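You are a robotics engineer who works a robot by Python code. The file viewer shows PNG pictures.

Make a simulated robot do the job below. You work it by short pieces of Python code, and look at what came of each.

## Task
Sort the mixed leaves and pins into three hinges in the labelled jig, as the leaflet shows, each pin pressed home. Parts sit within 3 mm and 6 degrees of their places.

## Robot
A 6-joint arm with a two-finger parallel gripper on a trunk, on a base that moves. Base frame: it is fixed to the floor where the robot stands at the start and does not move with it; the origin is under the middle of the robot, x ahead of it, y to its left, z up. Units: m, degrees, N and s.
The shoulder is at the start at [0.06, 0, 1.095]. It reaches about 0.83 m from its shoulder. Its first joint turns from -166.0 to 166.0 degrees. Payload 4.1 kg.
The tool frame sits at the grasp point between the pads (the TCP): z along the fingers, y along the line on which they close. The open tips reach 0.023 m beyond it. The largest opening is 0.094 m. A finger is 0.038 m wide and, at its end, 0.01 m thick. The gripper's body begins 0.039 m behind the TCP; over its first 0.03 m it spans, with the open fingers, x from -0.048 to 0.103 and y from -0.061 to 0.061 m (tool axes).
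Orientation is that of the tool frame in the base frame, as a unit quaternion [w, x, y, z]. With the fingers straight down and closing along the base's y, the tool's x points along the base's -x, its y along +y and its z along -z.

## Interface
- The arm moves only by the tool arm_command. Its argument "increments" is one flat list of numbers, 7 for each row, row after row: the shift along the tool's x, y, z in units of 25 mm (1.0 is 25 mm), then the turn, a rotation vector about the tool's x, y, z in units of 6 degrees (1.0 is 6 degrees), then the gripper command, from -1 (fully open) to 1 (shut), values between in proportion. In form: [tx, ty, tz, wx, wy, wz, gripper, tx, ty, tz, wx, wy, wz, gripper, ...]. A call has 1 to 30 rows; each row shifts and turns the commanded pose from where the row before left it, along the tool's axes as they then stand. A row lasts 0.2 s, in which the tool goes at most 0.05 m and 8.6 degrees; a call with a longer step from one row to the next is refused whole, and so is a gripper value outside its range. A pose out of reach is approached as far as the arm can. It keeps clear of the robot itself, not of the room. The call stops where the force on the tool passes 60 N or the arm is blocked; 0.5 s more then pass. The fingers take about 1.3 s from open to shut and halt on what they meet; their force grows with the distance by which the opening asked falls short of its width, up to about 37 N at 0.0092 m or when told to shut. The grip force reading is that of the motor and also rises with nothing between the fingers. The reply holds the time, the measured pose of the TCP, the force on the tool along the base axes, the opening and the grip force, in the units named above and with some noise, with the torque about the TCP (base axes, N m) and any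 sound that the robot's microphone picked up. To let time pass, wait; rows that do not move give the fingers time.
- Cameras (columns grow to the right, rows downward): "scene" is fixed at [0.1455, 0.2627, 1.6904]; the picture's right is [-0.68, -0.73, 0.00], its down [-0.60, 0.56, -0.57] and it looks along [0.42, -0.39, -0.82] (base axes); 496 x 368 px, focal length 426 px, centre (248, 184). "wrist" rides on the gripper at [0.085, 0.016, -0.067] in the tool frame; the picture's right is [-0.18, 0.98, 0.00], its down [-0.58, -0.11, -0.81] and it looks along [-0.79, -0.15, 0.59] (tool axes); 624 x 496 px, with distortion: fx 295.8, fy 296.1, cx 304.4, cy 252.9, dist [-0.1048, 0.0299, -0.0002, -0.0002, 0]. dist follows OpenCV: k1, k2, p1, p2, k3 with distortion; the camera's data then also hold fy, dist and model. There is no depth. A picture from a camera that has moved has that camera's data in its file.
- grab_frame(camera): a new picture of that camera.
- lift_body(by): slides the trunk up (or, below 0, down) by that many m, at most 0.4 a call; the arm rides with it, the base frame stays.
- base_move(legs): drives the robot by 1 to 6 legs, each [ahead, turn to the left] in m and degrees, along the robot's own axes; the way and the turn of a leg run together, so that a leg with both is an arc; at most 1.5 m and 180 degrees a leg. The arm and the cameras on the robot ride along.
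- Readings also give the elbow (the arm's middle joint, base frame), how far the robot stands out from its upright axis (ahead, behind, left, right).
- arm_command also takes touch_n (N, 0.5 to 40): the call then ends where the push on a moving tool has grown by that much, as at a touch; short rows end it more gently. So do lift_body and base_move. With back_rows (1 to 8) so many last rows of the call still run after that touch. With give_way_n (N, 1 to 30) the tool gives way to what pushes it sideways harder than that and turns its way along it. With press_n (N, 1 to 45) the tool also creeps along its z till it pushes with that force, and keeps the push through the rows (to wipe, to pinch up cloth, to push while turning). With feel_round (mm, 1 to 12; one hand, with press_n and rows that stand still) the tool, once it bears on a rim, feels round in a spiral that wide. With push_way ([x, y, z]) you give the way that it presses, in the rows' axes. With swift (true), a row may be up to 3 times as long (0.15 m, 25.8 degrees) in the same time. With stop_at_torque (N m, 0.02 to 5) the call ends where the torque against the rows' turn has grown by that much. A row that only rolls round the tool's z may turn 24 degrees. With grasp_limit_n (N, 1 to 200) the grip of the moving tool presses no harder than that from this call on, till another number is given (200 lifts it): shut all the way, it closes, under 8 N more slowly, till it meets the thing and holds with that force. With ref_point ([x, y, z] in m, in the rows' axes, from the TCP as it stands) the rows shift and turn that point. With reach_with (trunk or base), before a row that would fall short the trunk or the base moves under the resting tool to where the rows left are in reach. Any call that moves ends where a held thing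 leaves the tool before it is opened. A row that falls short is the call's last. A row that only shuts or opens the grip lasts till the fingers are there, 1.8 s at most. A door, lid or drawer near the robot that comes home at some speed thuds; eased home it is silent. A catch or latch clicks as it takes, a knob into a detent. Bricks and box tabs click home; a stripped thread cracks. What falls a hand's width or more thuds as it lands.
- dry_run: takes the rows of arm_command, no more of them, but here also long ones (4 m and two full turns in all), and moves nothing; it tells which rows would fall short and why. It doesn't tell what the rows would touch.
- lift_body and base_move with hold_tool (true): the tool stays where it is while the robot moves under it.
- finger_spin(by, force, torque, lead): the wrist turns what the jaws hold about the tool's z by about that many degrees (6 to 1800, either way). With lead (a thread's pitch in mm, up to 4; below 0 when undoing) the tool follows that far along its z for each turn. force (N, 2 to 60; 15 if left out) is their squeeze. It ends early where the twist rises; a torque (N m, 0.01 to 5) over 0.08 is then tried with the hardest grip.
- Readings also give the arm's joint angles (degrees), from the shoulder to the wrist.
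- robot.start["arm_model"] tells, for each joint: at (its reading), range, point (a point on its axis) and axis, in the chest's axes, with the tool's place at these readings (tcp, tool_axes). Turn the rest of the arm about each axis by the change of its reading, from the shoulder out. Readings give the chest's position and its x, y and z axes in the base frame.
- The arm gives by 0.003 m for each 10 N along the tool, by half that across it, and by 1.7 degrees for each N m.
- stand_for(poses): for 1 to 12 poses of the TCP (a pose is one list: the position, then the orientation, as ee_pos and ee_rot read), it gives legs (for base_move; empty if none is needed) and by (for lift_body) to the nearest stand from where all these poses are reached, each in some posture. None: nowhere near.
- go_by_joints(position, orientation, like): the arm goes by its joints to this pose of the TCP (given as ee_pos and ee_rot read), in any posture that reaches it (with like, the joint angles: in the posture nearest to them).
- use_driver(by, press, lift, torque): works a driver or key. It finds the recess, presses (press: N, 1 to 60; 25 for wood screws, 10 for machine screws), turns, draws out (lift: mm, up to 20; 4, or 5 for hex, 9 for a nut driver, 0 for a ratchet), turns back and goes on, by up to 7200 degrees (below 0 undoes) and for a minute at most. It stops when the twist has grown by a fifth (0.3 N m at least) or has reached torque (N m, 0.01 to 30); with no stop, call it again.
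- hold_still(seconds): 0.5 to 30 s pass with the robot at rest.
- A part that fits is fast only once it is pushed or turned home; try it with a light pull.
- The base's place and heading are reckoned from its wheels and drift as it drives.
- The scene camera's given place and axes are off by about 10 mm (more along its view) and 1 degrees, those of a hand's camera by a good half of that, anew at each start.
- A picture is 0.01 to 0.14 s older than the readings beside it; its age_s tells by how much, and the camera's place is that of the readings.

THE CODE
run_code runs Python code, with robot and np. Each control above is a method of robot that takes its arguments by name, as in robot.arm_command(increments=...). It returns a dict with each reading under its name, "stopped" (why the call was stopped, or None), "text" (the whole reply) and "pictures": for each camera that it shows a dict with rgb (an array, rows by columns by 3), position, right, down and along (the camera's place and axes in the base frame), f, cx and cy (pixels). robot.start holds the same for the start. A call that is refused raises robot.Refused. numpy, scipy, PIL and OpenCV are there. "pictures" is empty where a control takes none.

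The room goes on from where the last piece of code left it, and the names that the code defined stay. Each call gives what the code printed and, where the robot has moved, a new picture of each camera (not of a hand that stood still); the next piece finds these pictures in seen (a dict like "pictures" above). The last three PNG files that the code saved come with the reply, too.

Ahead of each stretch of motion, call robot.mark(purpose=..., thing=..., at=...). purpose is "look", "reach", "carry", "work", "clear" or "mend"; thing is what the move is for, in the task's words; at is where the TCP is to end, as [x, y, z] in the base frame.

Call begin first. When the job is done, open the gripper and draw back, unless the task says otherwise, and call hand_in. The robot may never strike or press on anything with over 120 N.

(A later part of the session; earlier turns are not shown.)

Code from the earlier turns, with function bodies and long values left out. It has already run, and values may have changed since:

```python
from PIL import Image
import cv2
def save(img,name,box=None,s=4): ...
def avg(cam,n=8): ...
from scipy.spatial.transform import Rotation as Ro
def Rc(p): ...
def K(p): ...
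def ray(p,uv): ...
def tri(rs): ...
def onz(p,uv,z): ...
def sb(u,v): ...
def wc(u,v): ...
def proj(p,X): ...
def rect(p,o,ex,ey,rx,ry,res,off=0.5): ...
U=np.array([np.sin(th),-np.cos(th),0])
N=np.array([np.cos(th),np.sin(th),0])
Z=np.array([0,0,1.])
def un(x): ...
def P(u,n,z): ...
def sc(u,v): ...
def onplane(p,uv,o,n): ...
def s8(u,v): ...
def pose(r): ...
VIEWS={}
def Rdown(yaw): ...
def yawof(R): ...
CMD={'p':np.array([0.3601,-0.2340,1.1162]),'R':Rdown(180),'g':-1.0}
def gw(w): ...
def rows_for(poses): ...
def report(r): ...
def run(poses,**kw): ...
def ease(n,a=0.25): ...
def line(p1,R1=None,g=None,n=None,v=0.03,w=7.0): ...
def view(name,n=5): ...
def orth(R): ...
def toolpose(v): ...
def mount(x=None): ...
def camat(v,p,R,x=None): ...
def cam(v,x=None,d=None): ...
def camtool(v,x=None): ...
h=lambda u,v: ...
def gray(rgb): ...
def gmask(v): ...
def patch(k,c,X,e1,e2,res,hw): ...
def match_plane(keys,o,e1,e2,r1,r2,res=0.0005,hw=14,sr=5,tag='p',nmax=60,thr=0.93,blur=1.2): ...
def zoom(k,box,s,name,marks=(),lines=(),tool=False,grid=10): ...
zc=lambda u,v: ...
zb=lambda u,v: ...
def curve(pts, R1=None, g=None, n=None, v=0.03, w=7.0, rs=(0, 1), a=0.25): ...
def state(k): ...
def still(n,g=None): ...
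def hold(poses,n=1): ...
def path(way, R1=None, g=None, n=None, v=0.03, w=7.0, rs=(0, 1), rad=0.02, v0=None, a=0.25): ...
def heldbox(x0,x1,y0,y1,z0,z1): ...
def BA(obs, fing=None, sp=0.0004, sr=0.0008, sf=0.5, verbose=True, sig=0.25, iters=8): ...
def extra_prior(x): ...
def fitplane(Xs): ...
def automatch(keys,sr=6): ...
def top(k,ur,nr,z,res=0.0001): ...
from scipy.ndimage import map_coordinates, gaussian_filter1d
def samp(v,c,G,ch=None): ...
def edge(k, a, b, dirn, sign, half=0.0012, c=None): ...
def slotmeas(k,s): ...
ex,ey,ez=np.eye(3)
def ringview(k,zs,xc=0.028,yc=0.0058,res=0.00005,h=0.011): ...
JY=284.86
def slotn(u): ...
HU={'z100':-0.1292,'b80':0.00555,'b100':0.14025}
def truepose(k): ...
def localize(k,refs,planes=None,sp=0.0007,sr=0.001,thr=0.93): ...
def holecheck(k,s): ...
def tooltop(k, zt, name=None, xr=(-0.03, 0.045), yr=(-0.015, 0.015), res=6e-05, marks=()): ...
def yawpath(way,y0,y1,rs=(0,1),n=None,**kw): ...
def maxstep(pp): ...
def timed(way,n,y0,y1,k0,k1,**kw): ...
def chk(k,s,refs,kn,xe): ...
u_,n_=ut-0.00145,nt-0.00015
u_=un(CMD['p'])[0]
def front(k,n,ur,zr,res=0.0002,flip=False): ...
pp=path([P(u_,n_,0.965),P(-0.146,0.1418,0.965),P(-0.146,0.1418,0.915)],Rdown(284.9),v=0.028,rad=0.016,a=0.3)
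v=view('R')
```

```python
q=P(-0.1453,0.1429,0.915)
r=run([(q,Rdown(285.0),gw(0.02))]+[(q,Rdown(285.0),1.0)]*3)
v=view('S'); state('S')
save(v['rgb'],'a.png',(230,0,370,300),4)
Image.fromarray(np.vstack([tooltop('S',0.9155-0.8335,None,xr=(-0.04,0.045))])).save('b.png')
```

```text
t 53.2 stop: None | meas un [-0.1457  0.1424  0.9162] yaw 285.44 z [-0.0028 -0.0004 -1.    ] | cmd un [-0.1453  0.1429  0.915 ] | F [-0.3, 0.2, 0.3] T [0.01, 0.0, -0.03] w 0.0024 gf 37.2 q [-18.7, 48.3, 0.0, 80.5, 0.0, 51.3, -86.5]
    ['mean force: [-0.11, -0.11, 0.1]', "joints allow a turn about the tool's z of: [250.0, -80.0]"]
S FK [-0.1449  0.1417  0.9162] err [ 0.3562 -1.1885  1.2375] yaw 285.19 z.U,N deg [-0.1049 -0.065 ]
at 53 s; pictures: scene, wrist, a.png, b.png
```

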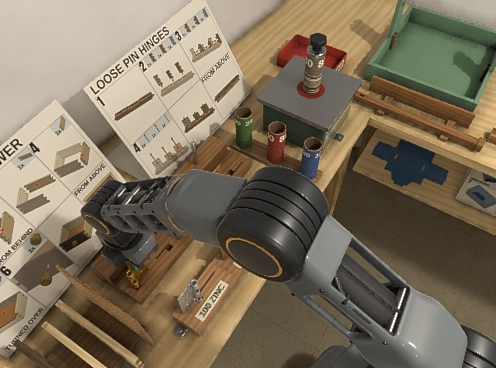

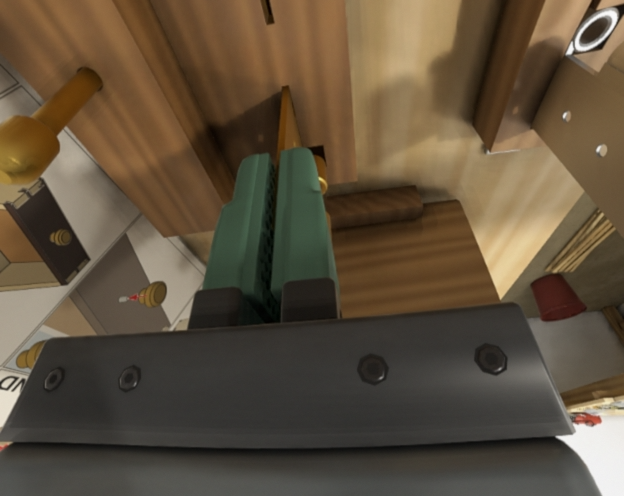

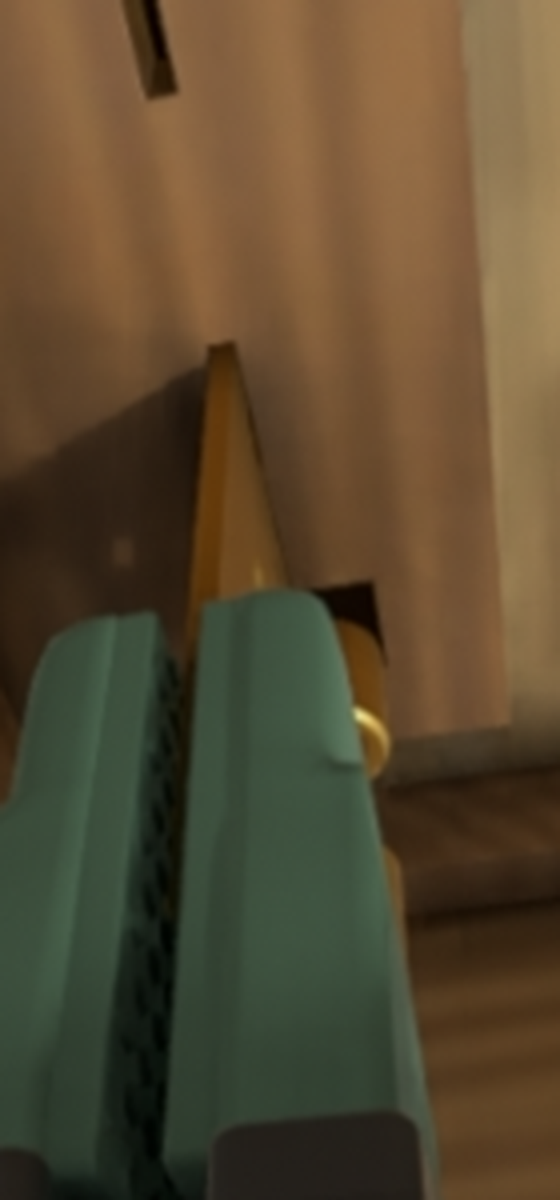

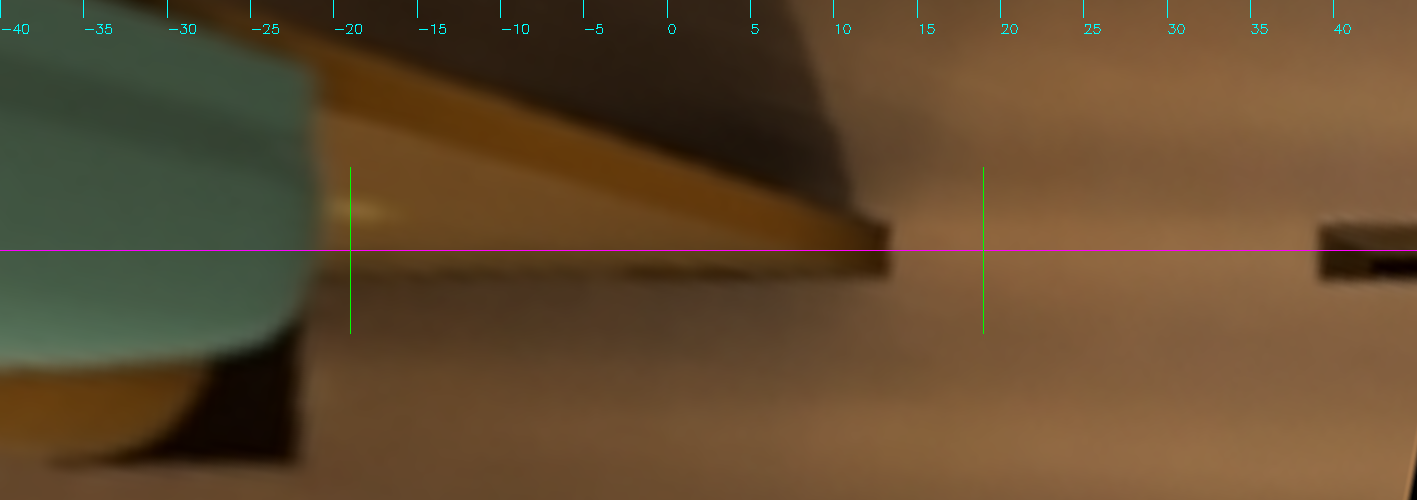

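```python
ut=HU['b100']+0.0296+0.0195; nt=slotn(ut)-0.0003
robot.mark(purpose='carry',thing='100 brass two-knuckle leaf',at=P(ut,nt,0.915).tolist())
pp=path([P(-0.1453,0.1429,0.961),P(-0.125,0.08,0.961),P(ut,0.078,0.958),P(ut,nt,0.952),P(ut,nt,0.938)],Rdown(JY),v=0.032,rad=0.015,a=0.25)
print(maxstep(pp))
for q in pp: print(un(q[0]))
r=run(hold(pp,2))
v=view('T'); state('T'); v['held']=heldbox(-.037,.014,-.002,.013,-.008,.097)
p,R=localize('T',['G','F','A'],thr=0.9)
save(v['rgb'],'a.png',(200,0,420,220),5)
Image.fromarray(np.vstack([tooltop('T',0.096,None,xr=(-0.03,0.045)),tooltop('T',p[2]-0.8372,None,xr=(-0.03,0.045))])).save('b.png')
```

```text
(np.float64(30.720254658507763), np.float64(0.008992779696214693), 19)
[-0.1453  0.1429  0.923 ]
[-0.1453  0.1429  0.9375]
[-0.1435  0.1374  0.9563]
[-0.1353  0.112   0.961 ]
[-0.122   0.0852  0.961 ]
[-0.0921  0.0798  0.9607]
[-0.0614  0.0796  0.9604]
[-0.0307  0.0794  0.9601]
[0.     0.0792 0.9598]
[0.0307 0.079  0.9595]
[0.0615 0.0788 0.9592]
[0.0922 0.0786 0.9589]
[0.1229 0.0784 0.9586]
[0.1536 0.0782 0.9583]
[0.1832 0.0742 0.9577]
[0.1893 0.0485 0.9551]
[0.1894 0.028  0.9529]
[0.1894 0.0169 0.9457]
[0.1894 0.0169 0.938 ]
t 57.6 stop: None | meas un [0.1892 0.0164 0.9382] yaw 284.79 z [-0.0028 -0.0004 -1.    ] | cmd un [0.1894 0.0169 0.938 ] | F [0.4, 0.3, -0.8] T [-0.01, 0.02, 0.02] w 0.0024 gf 37.0 q [20.8, 41.0, 0.0, 89.4, 0.0, 49.8, -125.6]
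    ['mean force: [0.26, -0.09, -1.68]', "joints allow a turn about the tool's z of: [290.0, -40.0]"]
T FK [0.1892 0.0154 0.9383] err [-0.1025 -1.5172  0.3023] yaw 284.75 z.U,N deg [-0.1665 -0.1552]
T loc n=17 med 0.36 TCP [189.7912  16.6222 938.475 ] vs cmd [ 0.4412 -0.2545  0.475 ] yaw 284.90 lean U,N [-0.169  -0.1504]
at 58 s; pictures: scene, wrist, a.png, b.png
```

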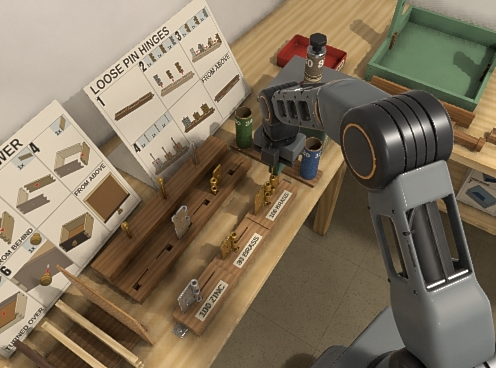

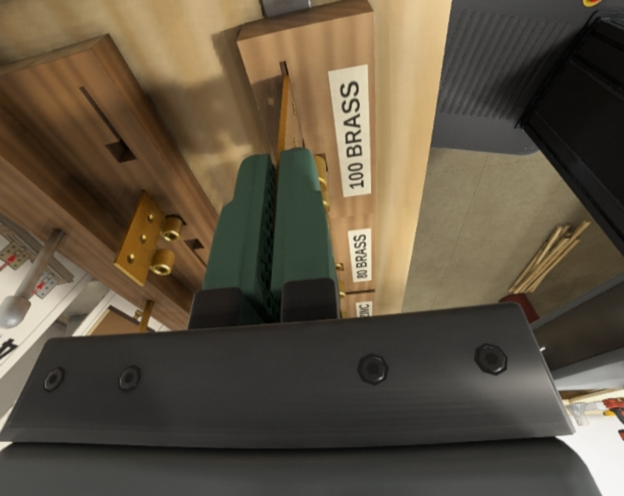

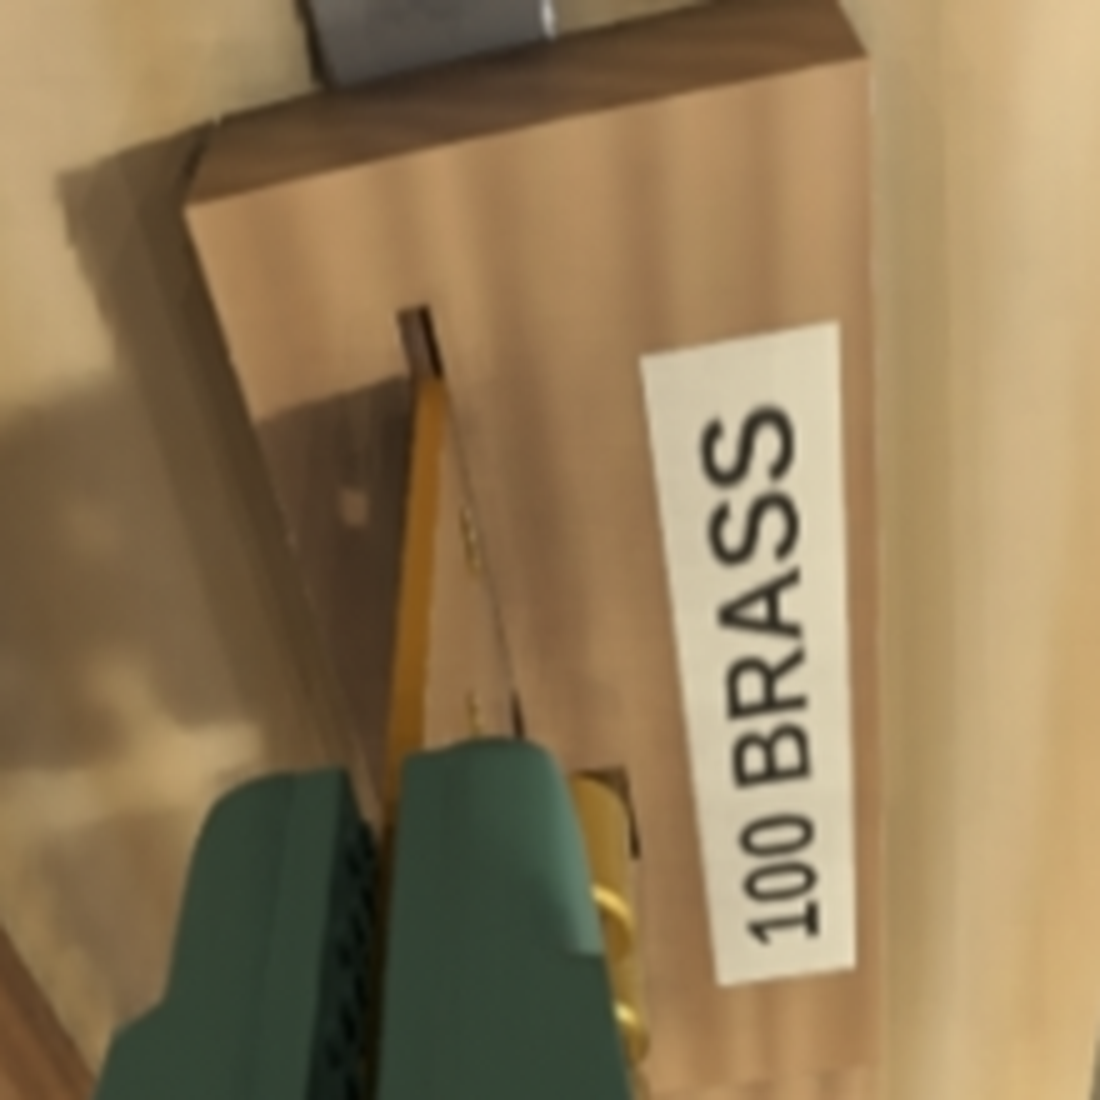

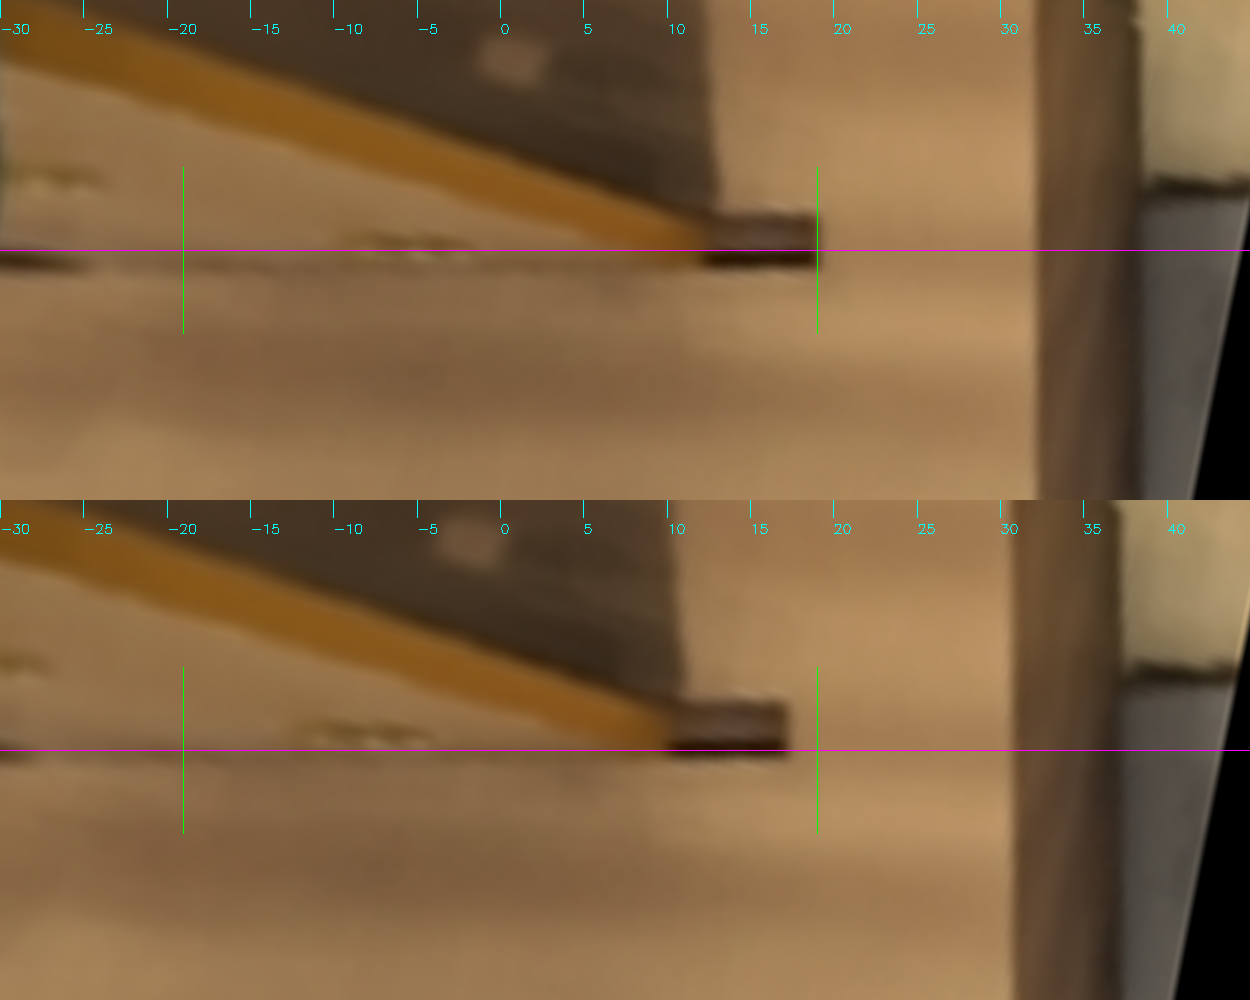

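```python
def tp(x,y,z): return np.array([x,y,z])
def bandy(k,xe,zs,ch=None):
    # y of the two borders of the plate's outer edge face (x=xe), from the colour channel
    v=VIEWS[k]; c=camtool(v); f=v['f32']; ch=(f[...,0]-f[...,2])/(f[...,0]+f[...,2]) if ch is None else ch
    s=np.arange(-0.003,0.003,0.00005); out=[]
    for z in zs:
        G=np.array([xe,0,z])+np.linspace(-.003,.003,15)[:,None,None]*ez+s[None,:,None]*ey
        g=gaussian_filter1d(samp(v,c,G).mean(0),2,order=1); g2=gaussian_filter1d(samp(v,c,G,ch).mean(0),2,order=1)
        out.append((z*1e3,s[np.abs(g[:55]).argmax()]*1e3,s[g2.argmax()]*1e3,s[g2.argmin()]*1e3,s[60+np.abs(g[60:]).argmax()]*1e3))
    return np.array(out)
print(bandy('T',0.0127,[0.04,0.06,0.075,0.088])); print(bandy('S',0.0127,[0.04,0.06,0.07]))
def sloty(k,z,xs,y0):
    c=camtool(k)
    for x0,x1 in xs:
        a=y0-.0016+edge(k,tp(x0,y0-.0016,z),tp(x1,y0-.0016,z),ey,-1,c=c); b=y0+.0016+edge(k,tp(x0,y0+.0016,z),tp(x1,y0+.0016,z),ey,1,c=c)
        print('x',x0,x1,'back %.2f front %.2f mid %.2f'%(a*1e3,b*1e3,(a+b)*500))
sloty('T',p[2]-0.8372,[(0.0125,0.016),(-0.032,-0.029)],-0.0013)
sloty('S',0.082,[(0.041,0.046)],0)
```

```text
code39:5: RuntimeWarning: invalid value encountered in divide
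  v=VIEWS[k]; c=camtool(v); f=v['f32']; ch=(f[...,0]-f[...,2])/(f[...,0]+f[...,2]) if ch is None else ch
[[40.   -1.1  -3.   -3.    1.45]
 [60.   -1.2  -3.   -3.    1.45]
 [75.   -1.25 -3.   -3.    1.35]
 [88.   -1.3  -3.   -3.    2.2 ]]
[[40.   -1.15 -1.8   1.45  1.5 ]
 [60.   -1.3  -2.05 -1.35  1.45]
 [70.   -1.35 -2.05  1.4   2.3 ]]
x 0.0125 0.016 back -2.99 front 0.43 mid -1.28
x -0.032 -0.029 back -2.88 front 0.71 mid -1.09
x 0.041 0.046 back -1.57 front 1.76 mid 0.10
at 58 s; pictures: none, as the robot has not moved
```

```python
u_,n_=ut,nt+0.0012
pp=[(P(u_,n_,z),Rdown(JY+0.15),1.0) for z in (0.9365,0.935,0.9332,0.931,0.9285,0.925,0.921,0.9175,0.9155,0.9142,0.9132)]
r=run(pp,touch_n=4)
v=view('T2'); v['held']=VIEWS['T']['held']
p,R=localize('T2',['T'])
sloty('T2',p[2]-0.8372,[(0.0135,0.016)],0)
save(v['rgb'],'a.png',(200,0,420,220),4)
```

```text
t 60.1 stop: None | meas un [0.1903 0.0168 0.9168] yaw 284.95 z [-0.0012 -0.0016 -1.    ] | cmd un [0.1894 0.0181 0.9132] | F [-3.4, -2.1, 1.4] T [0.0, 0.24, 0.0] w 0.0024 gf 37.0 q [20.7, 43.6, 0.0, 89.3, 0.0, 47.1, -125.6]
    ["joints allow a turn about the tool's z of: [290.0, -40.0]"]
T2 loc n=17 med 0.10 TCP [189.9434  17.7427 915.3751] vs cmd [ 0.5934 -0.3339  2.1751] yaw 285.04 lean U,N [-0.0498  0.1058]
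x 0.0135 0.016 back -1.36 front 2.11 mid 0.38
at 60 s; pictures: scene, wrist, a.png
```

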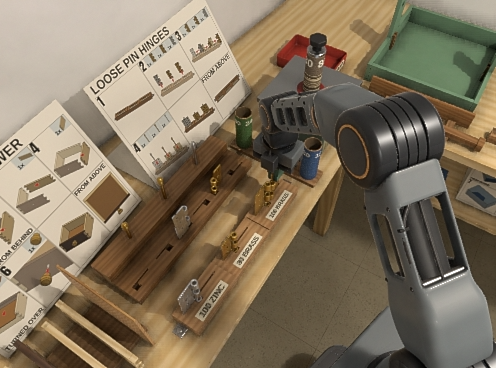

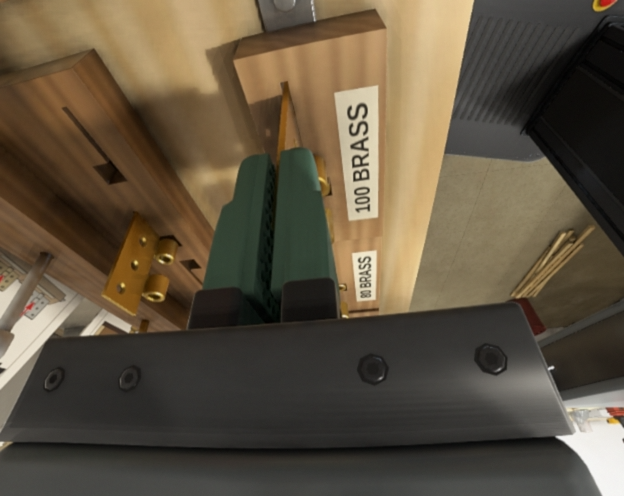

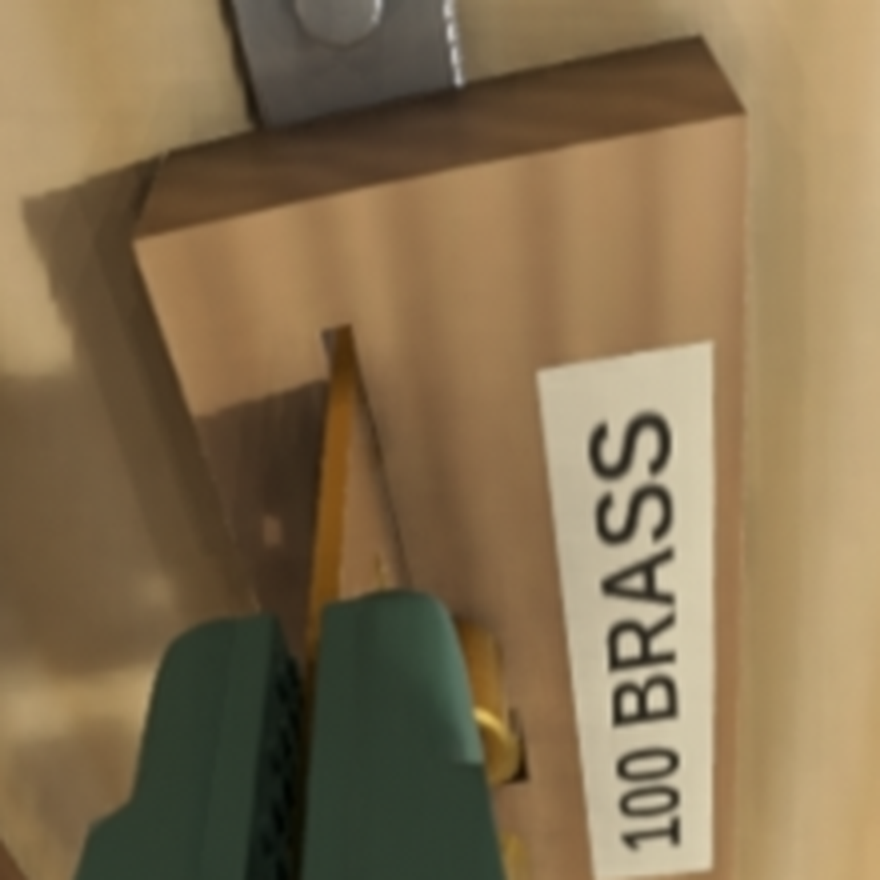

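```python
robot.mark(purpose='work',thing='slide the 100 brass second leaf into the knuckles',at=P(0.1699,0.0173,0.915).tolist())
n_=nt+0.0004
pp=[(P(ut-d,n_,0.9147),CMD['R'],1.0) for d in (0.0005,0.002,0.004,0.006,0.008,0.0105,0.013,0.0155,0.0175,0.019,0.020,0.0205)]
r=run(pp,touch_n=5)
v=view('T3'); v['held']=VIEWS['T']['held']
p,R=localize('T3',['T'])
sloty('T3',p[2]-0.8372,[(0.02,0.033)],0)
print('axis',un(p+R@tp(-0.0296,0.0058,0.06))*1e3)
save(v['rgb'],'a.png',(200,0,420,220),4)
```

```text
t 62.7 stop: None | meas un [0.1698 0.0169 0.9168] yaw 284.86 z [ 0.0068  0.0023 -1.    ] | cmd un [0.1689 0.0173 0.9147] | F [-0.3, 0.7, -1.2] T [-0.01, -0.02, 0.0] w 0.0024 gf 36.9 q [19.0, 41.6, 0.0, 93.0, 0.2, 45.1, -124.0]
    ["joints allow a turn about the tool's z of: [290.0, -40.0]"]
T3 loc n=15 med 0.07 TCP [170.7554  17.2023 915.8605] vs cmd [ 1.9054 -0.0743  1.1605] yaw 284.95 lean U,N [0.0928 0.377 ]
x 0.02 0.033 back -1.60 front 1.80 mid 0.10
axis [141.2473  11.8247 855.7759]
at 63 s; pictures: scene, wrist, a.png
```

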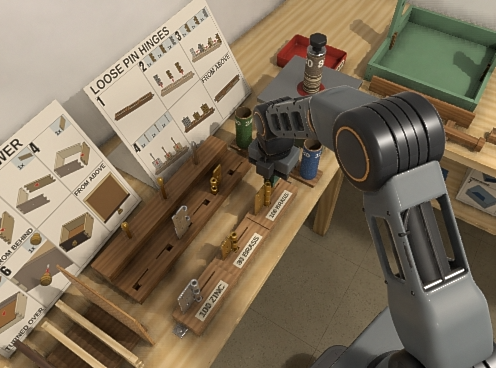

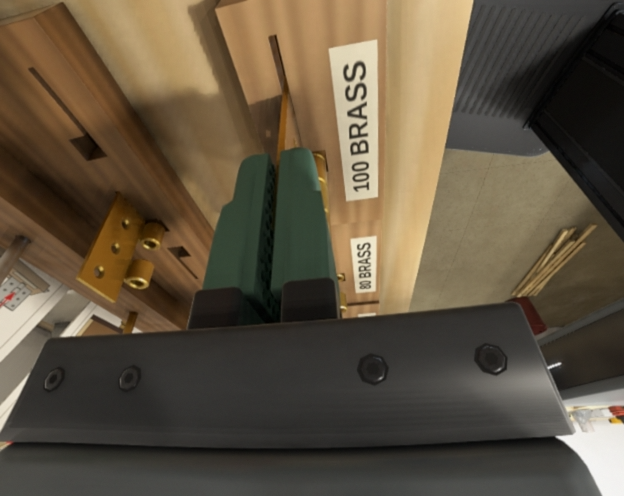

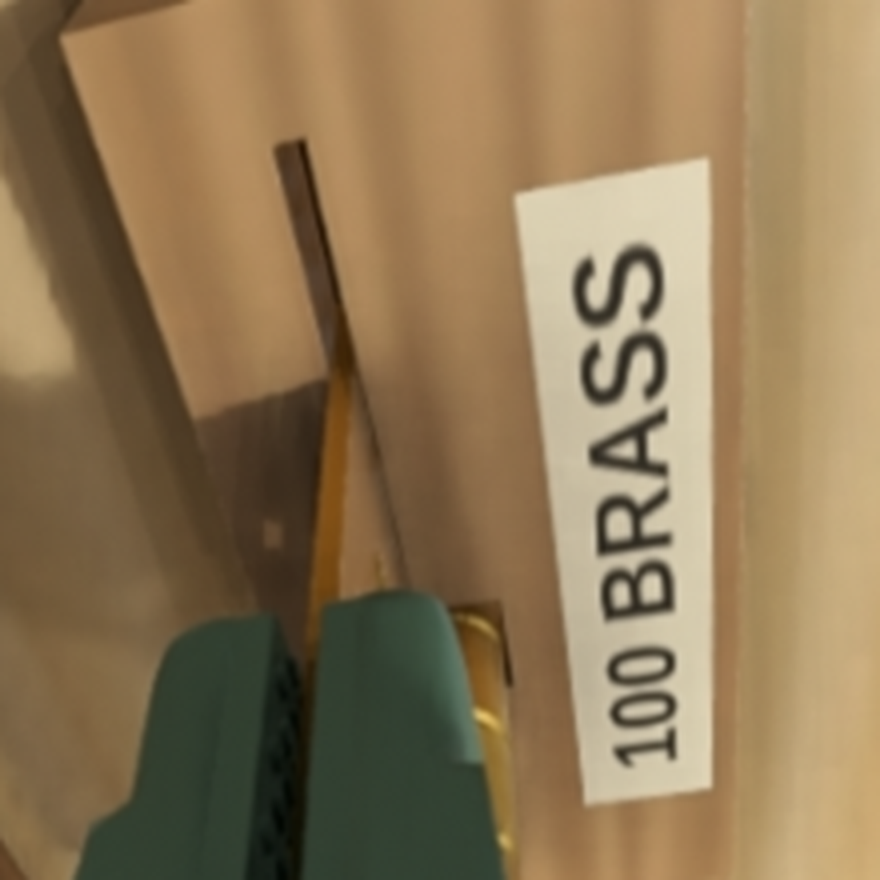

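```python
pp=[(P(ut-d,n_,0.9145),CMD['R'],1.0) for d in (0.021,0.0215,0.022,0.0225,0.023,0.0235)]
r=run(pp,touch_n=2.5)
v=view('T4'); v['held']=VIEWS['T']['held']
p,R=localize('T4',['T'])
sloty('T4',p[2]-0.8372,[(0.02,0.033)],0)
print('axis',un(p+R@tp(-0.0296,0.0058,0.06))*1e3)
save(v['rgb'],'a.png',(270,110,370,280),7)
```

```text
t 64.2 stop: None | meas un [0.1677 0.0165 0.9165] yaw 284.79 z [ 0.0028  0.0004 -1.    ] | cmd un [0.1658 0.0173 0.9145] | F [0.8, -1.0, -1.9] T [-0.12, -0.09, 0.01] w 0.0024 gf 36.9 q [18.8, 41.4, 0.0, 93.5, 0.2, 44.8, -123.8]
    ["joints allow a turn about the tool's z of: [290.0, -50.0]"]
T4 loc n=15 med 0.09 TCP [168.0858  16.893  915.6489] vs cmd [ 2.2358 -0.3836  1.1489] yaw 284.91 lean U,N [0.0853 0.4752]
x 0.02 0.033 back -1.77 front 1.64 mid -0.06
axis [138.566   11.6382 855.5592]
at 64 s; pictures: scene, wrist, a.png
```

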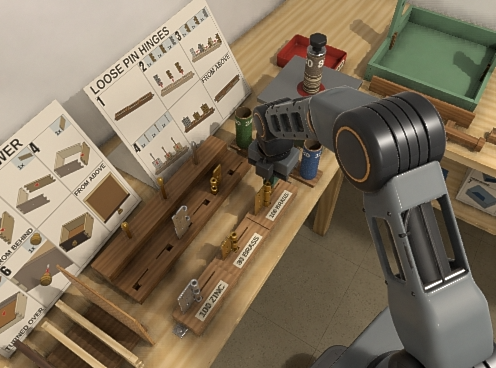

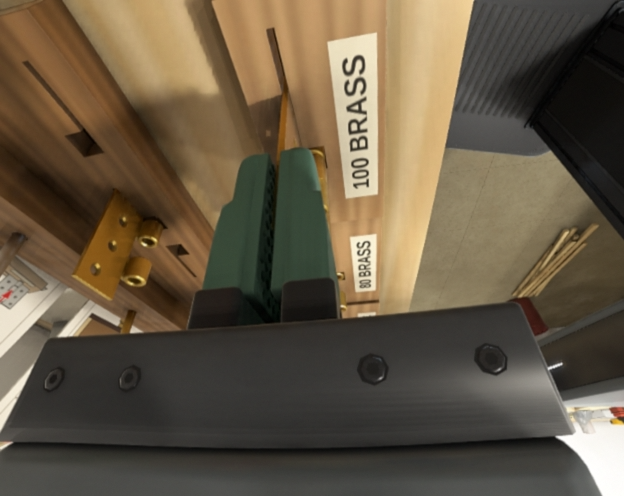

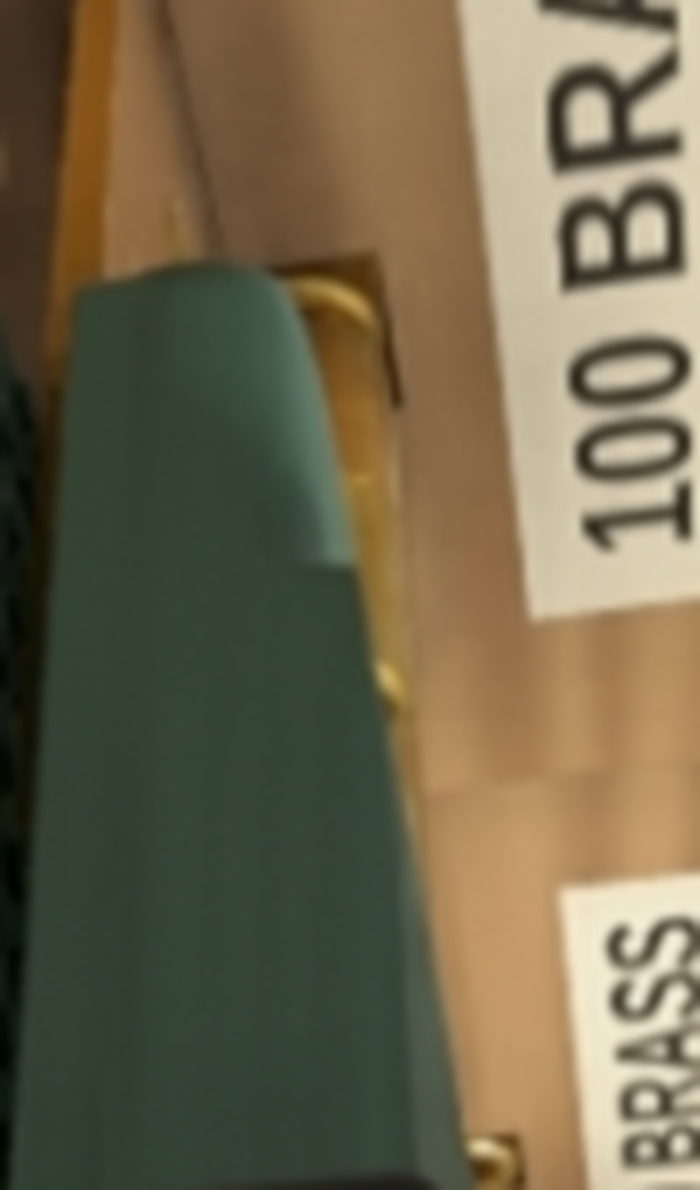

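```python
def Rl(yaw,lu=0,ln=0):
    # tool pointing down, its z leaning lu degrees toward U and ln toward N
    return Ro.from_rotvec(np.radians(lu)*np.cross(-Z,U)+np.radians(ln)*np.cross(-Z,N)).as_matrix()@Rdown(yaw)
print(Rl(285,0,1)[:,2]@N,Rl(285,1,0)[:,2]@U)
pp=hold([(P(0.1675,n_,0.9145),Rl(JY+0.15,0,-0.2),1.0),(P(0.1686,n_,0.9145),Rl(JY+0.15,0,-0.35),1.0)],1)
r=run(pp)
v=view('T5'); v['held']=VIEWS['T']['held']
p,R=localize('T5',['T'])
sloty('T5',p[2]-0.8372,[(0.02,0.033)],0)
print('axis',un(p+R@tp(-0.0296,0.0058,0.06))*1e3)
save(v['rgb'],'a.png',(270,110,370,280),7)
```

```text
0.017452406437283515 0.017452406437283515
t 64.9 stop: None | meas un [0.1695 0.0166 0.918 ] yaw 284.95 z [ 0. -0. -1.] | cmd un [0.1686 0.0173 0.9145] | F [0.8, 0.4, -0.7] T [0.03, -0.09, 0.02] w 0.0024 gf 37.6 q [18.9, 41.7, 0.0, 92.8, -0.1, 45.6, -123.7]
    ["joints allow a turn about the tool's z of: [290.0, -50.0]"]
T5 loc n=15 med 0.08 TCP [169.1069  17.2011 916.1542] vs cmd [ 0.5069 -0.0755  1.6542] yaw 284.97 lean U,N [ 0.013  -0.0889]
x 0.02 0.033 back -2.22 front 1.19 mid -0.51
axis [139.5171  11.3249 856.1565]
at 65 s; pictures: scene, wrist, a.png
```

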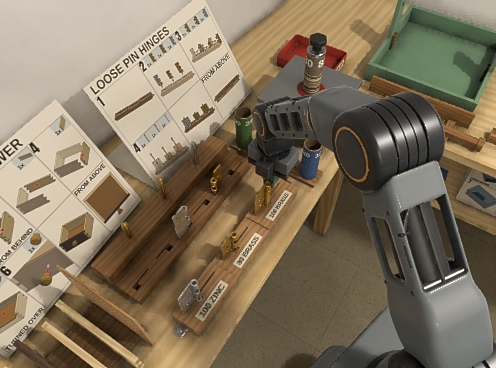

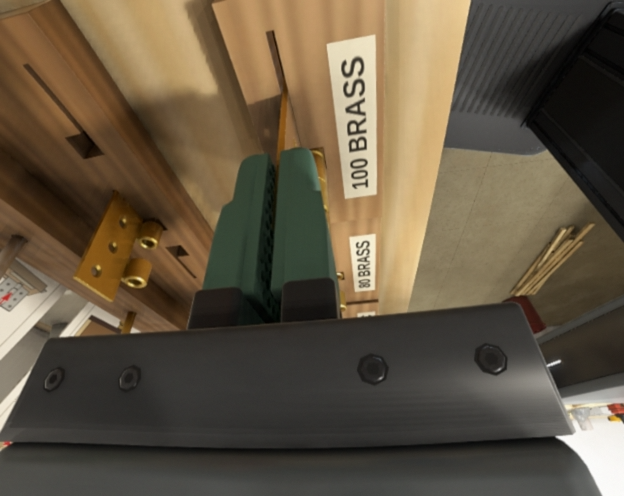

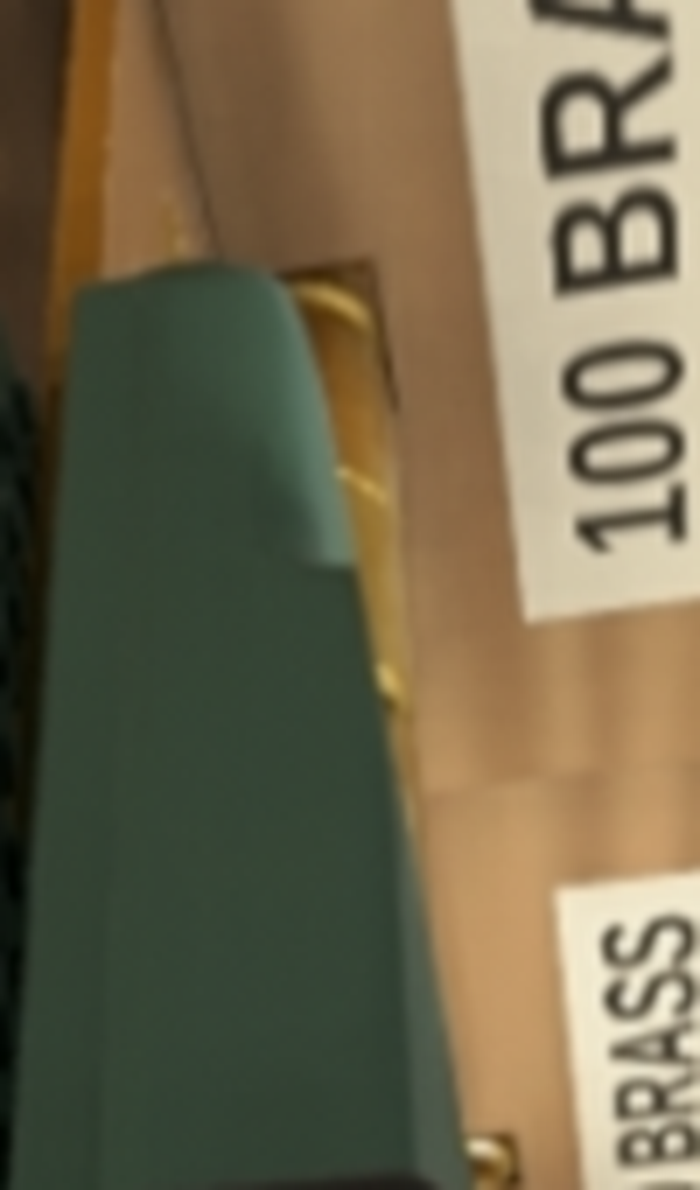

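```python
robot.mark(purpose='clear',thing='100 brass two-knuckle leaf',at=P(0.1686,0.0173,0.955).tolist())
r=run(still(1,gw(0.028)))
v=view('T6'); v['d']=truepose('T5')[0]*0; v['d']=np.zeros(6)
v['held']=VIEWS['T']['held']; p,R=localize('T6',['T'])
save(v['rgb'],'a.png',(250,70,370,300),6)
pt={'p1':{'I':h(374,527),'J':(111,289),'R':(17,146),'A':h(677,741)},'p1b':{'I':h(439,371),'J':(148,202),'R':(85,80),'A':h(681,678)},
'p2':{'B':h(312,588),'C':h(367,544),'F':h(249,790)},'p2b':{'B':h(374,452),'C':h(445,362),'F':h(321,608),'D':(179,207)},
'p3':{'A':h(282,572),'T':(13,311)},'p3b':{'A':h(335,463),'B':h(106,91),'T':(58,235)}}
for k,o in pt.items():
    x_,e=tri([ray(cam(a),b) for a,b in o.items()]); print(k,un(x_),np.array(e)*1e3)
ims=[front('I',0.215,(-0.13,-0.085),(0.84,0.95),0.00015),front('J',0.215,(-0.13,-0.085),(0.84,0.95),0.00015),front('C',0.215,(-0.005,0.04),(0.84,0.95),0.00015),front('F',0.215,(-0.005,0.04),(0.84,0.95),0.00015),front('T',0.215,(0.12,0.165),(0.84,0.95),0.00015)]
Image.fromarray(np.hstack(ims)).save('b.png')
```

```text
t 65.9 stop: None | meas un [0.1698 0.0166 0.918 ] yaw 284.95 z [-0.0028 -0.0004 -1.    ] | cmd un [0.1686 0.0173 0.9145] | F [-0.5, 0.0, -0.3] T [0.0, 0.01, -0.01] w 0.0283 gf 0.0 q [18.9, 41.8, 0.0, 92.7, -0.2, 45.7, -123.6]
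    ['mean force: [0.36, -0.05, -0.53]', "joints allow a turn about the tool's z of: [290.0, -50.0]"]
T6 loc n=8 med 0.05 TCP [169.6286  17.2236 916.2522] vs cmd [ 1.0286 -0.053   1.7522] yaw 284.90 lean U,N [ 0.0395 -0.1284]
p1 [-0.1032  0.2122  0.9045] [0.6871 0.4215 0.9168 0.0751]
p1b [-0.1038  0.2133  0.8571] [0.9519 0.1264 1.0214 0.303 ]
p2 [0.0185 0.2107 0.9262] [0.1966 0.1119 0.1149]
p2b [0.0166 0.2131 0.8579] [0.8022 0.5779 0.6704 0.366 ]
p3 [0.1361 0.2149 0.9239] [0.1134 0.1134]
p3b [0.1382 0.2093 0.8624] [0.9609 0.2826 1.1442]
at 66 s; pictures: scene, wrist, a.png, b.png
```

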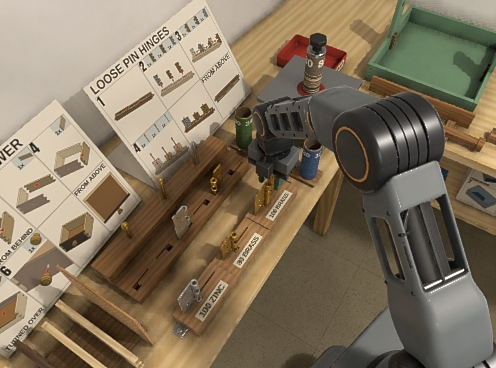

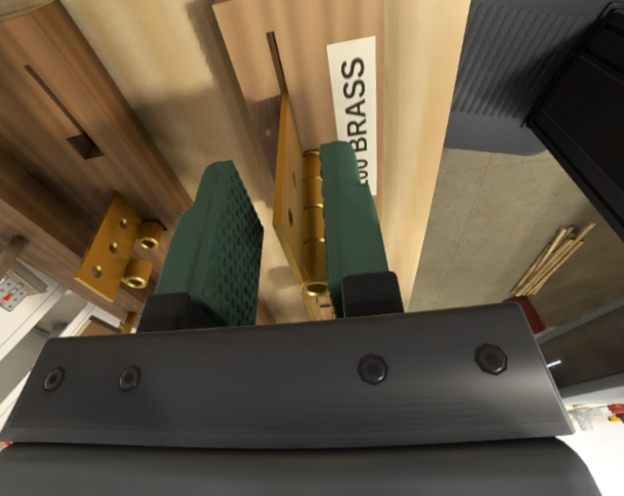

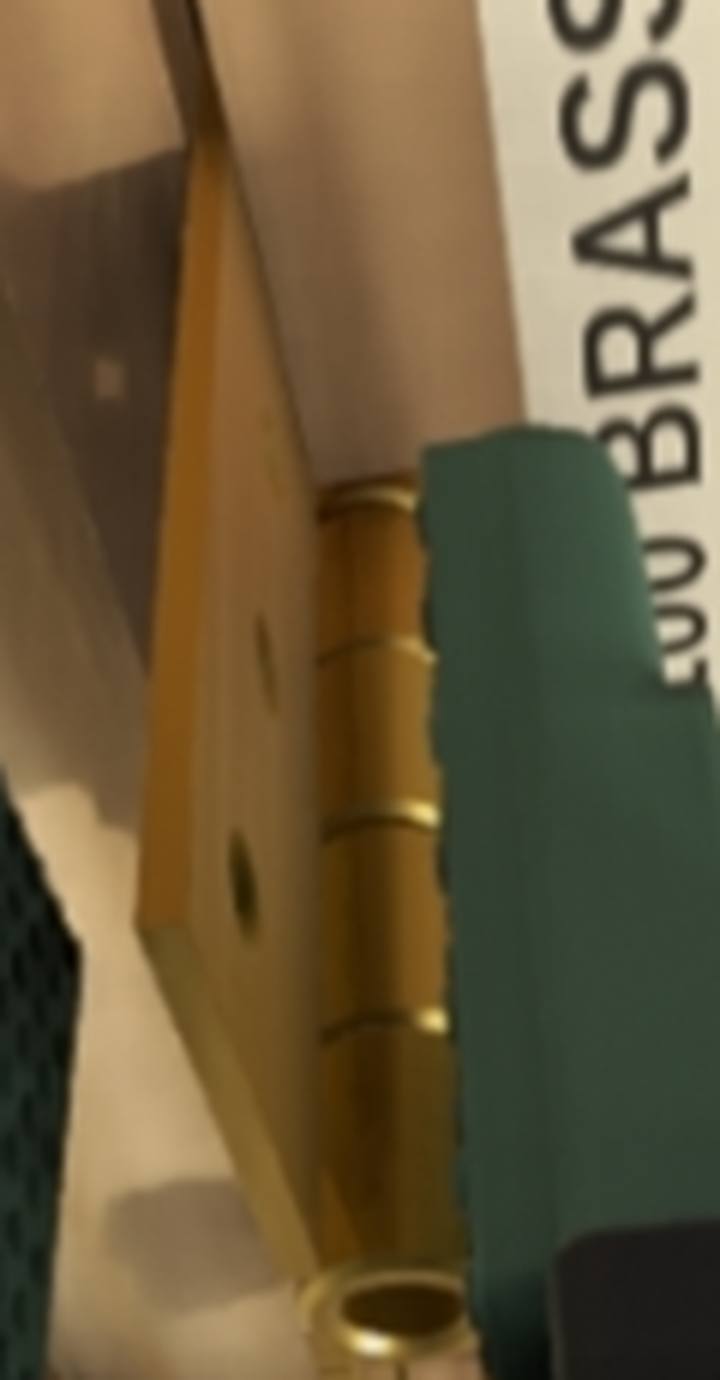

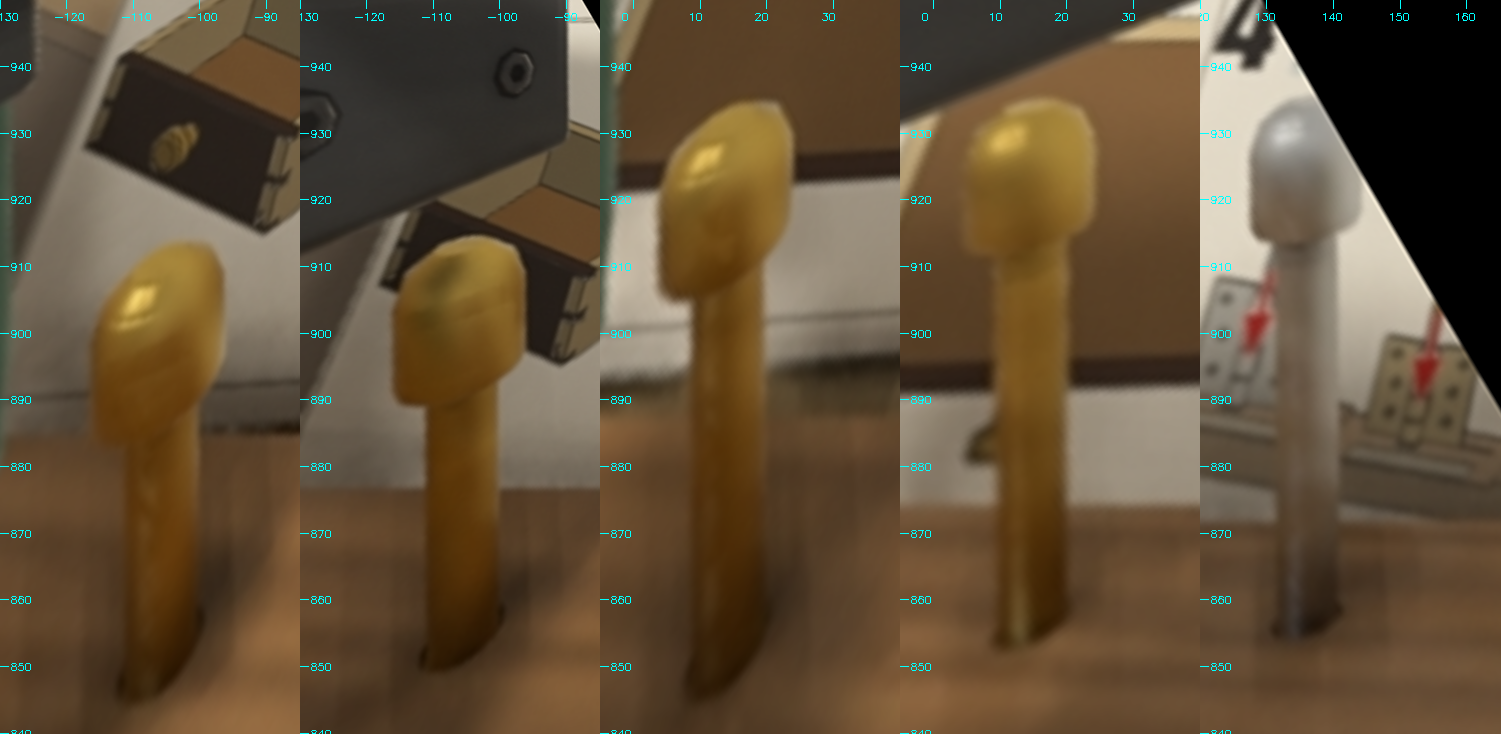

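```python
robot.mark(purpose='reach',thing='80 brass two-knuckle leaf',at=P(0.1335,0.1423,0.90).tolist())
pp=path([P(0.1686,0.0173,0.962),P(0.1335,0.1423,0.95),P(0.1335,0.1423,0.8995)],Rdown(284.9),v=0.028,rad=0.016,a=0.3)
r=run(hold(pp,1))
v=view('V'); state('V'); p,R=localize('V',['F','E','T'],thr=0.9)
Image.fromarray(np.vstack([tooltop('V',p[2]-0.8995,None,xr=(-0.04,0.045)),tooltop('V',p[2]-0.8335,None,xr=(-0.04,0.045))])).save('b.png')
```

```text
t 68.3 stop: None | meas un [0.1326 0.1422 0.9004] yaw 284.95 z [-0.0028 -0.0004 -1.    ] | cmd un [0.1335 0.1423 0.8995] | F [-0.3, 0.3, 0.4] T [-0.01, -0.04, 0.01] w 0.0283 gf 0.1 q [9.2, 59.4, 0.0, 62.1, -0.1, 58.7, -114.0]
    ["joints allow a turn about the tool's z of: [280.0, -50.0]"]
V FK [0.1334 0.1424 0.9017] err [-0.1203  0.1477  2.2292] yaw 284.85 z.U,N deg [-0.0465 -0.1417]
V loc n=28 med 0.11 TCP [133.0992 142.282  900.3552] vs cmd [-0.4008 -0.018   0.8552] yaw 284.88 lean U,N [-0.0514 -0.1295]
at 68 s; pictures: scene, wrist, b.png
```

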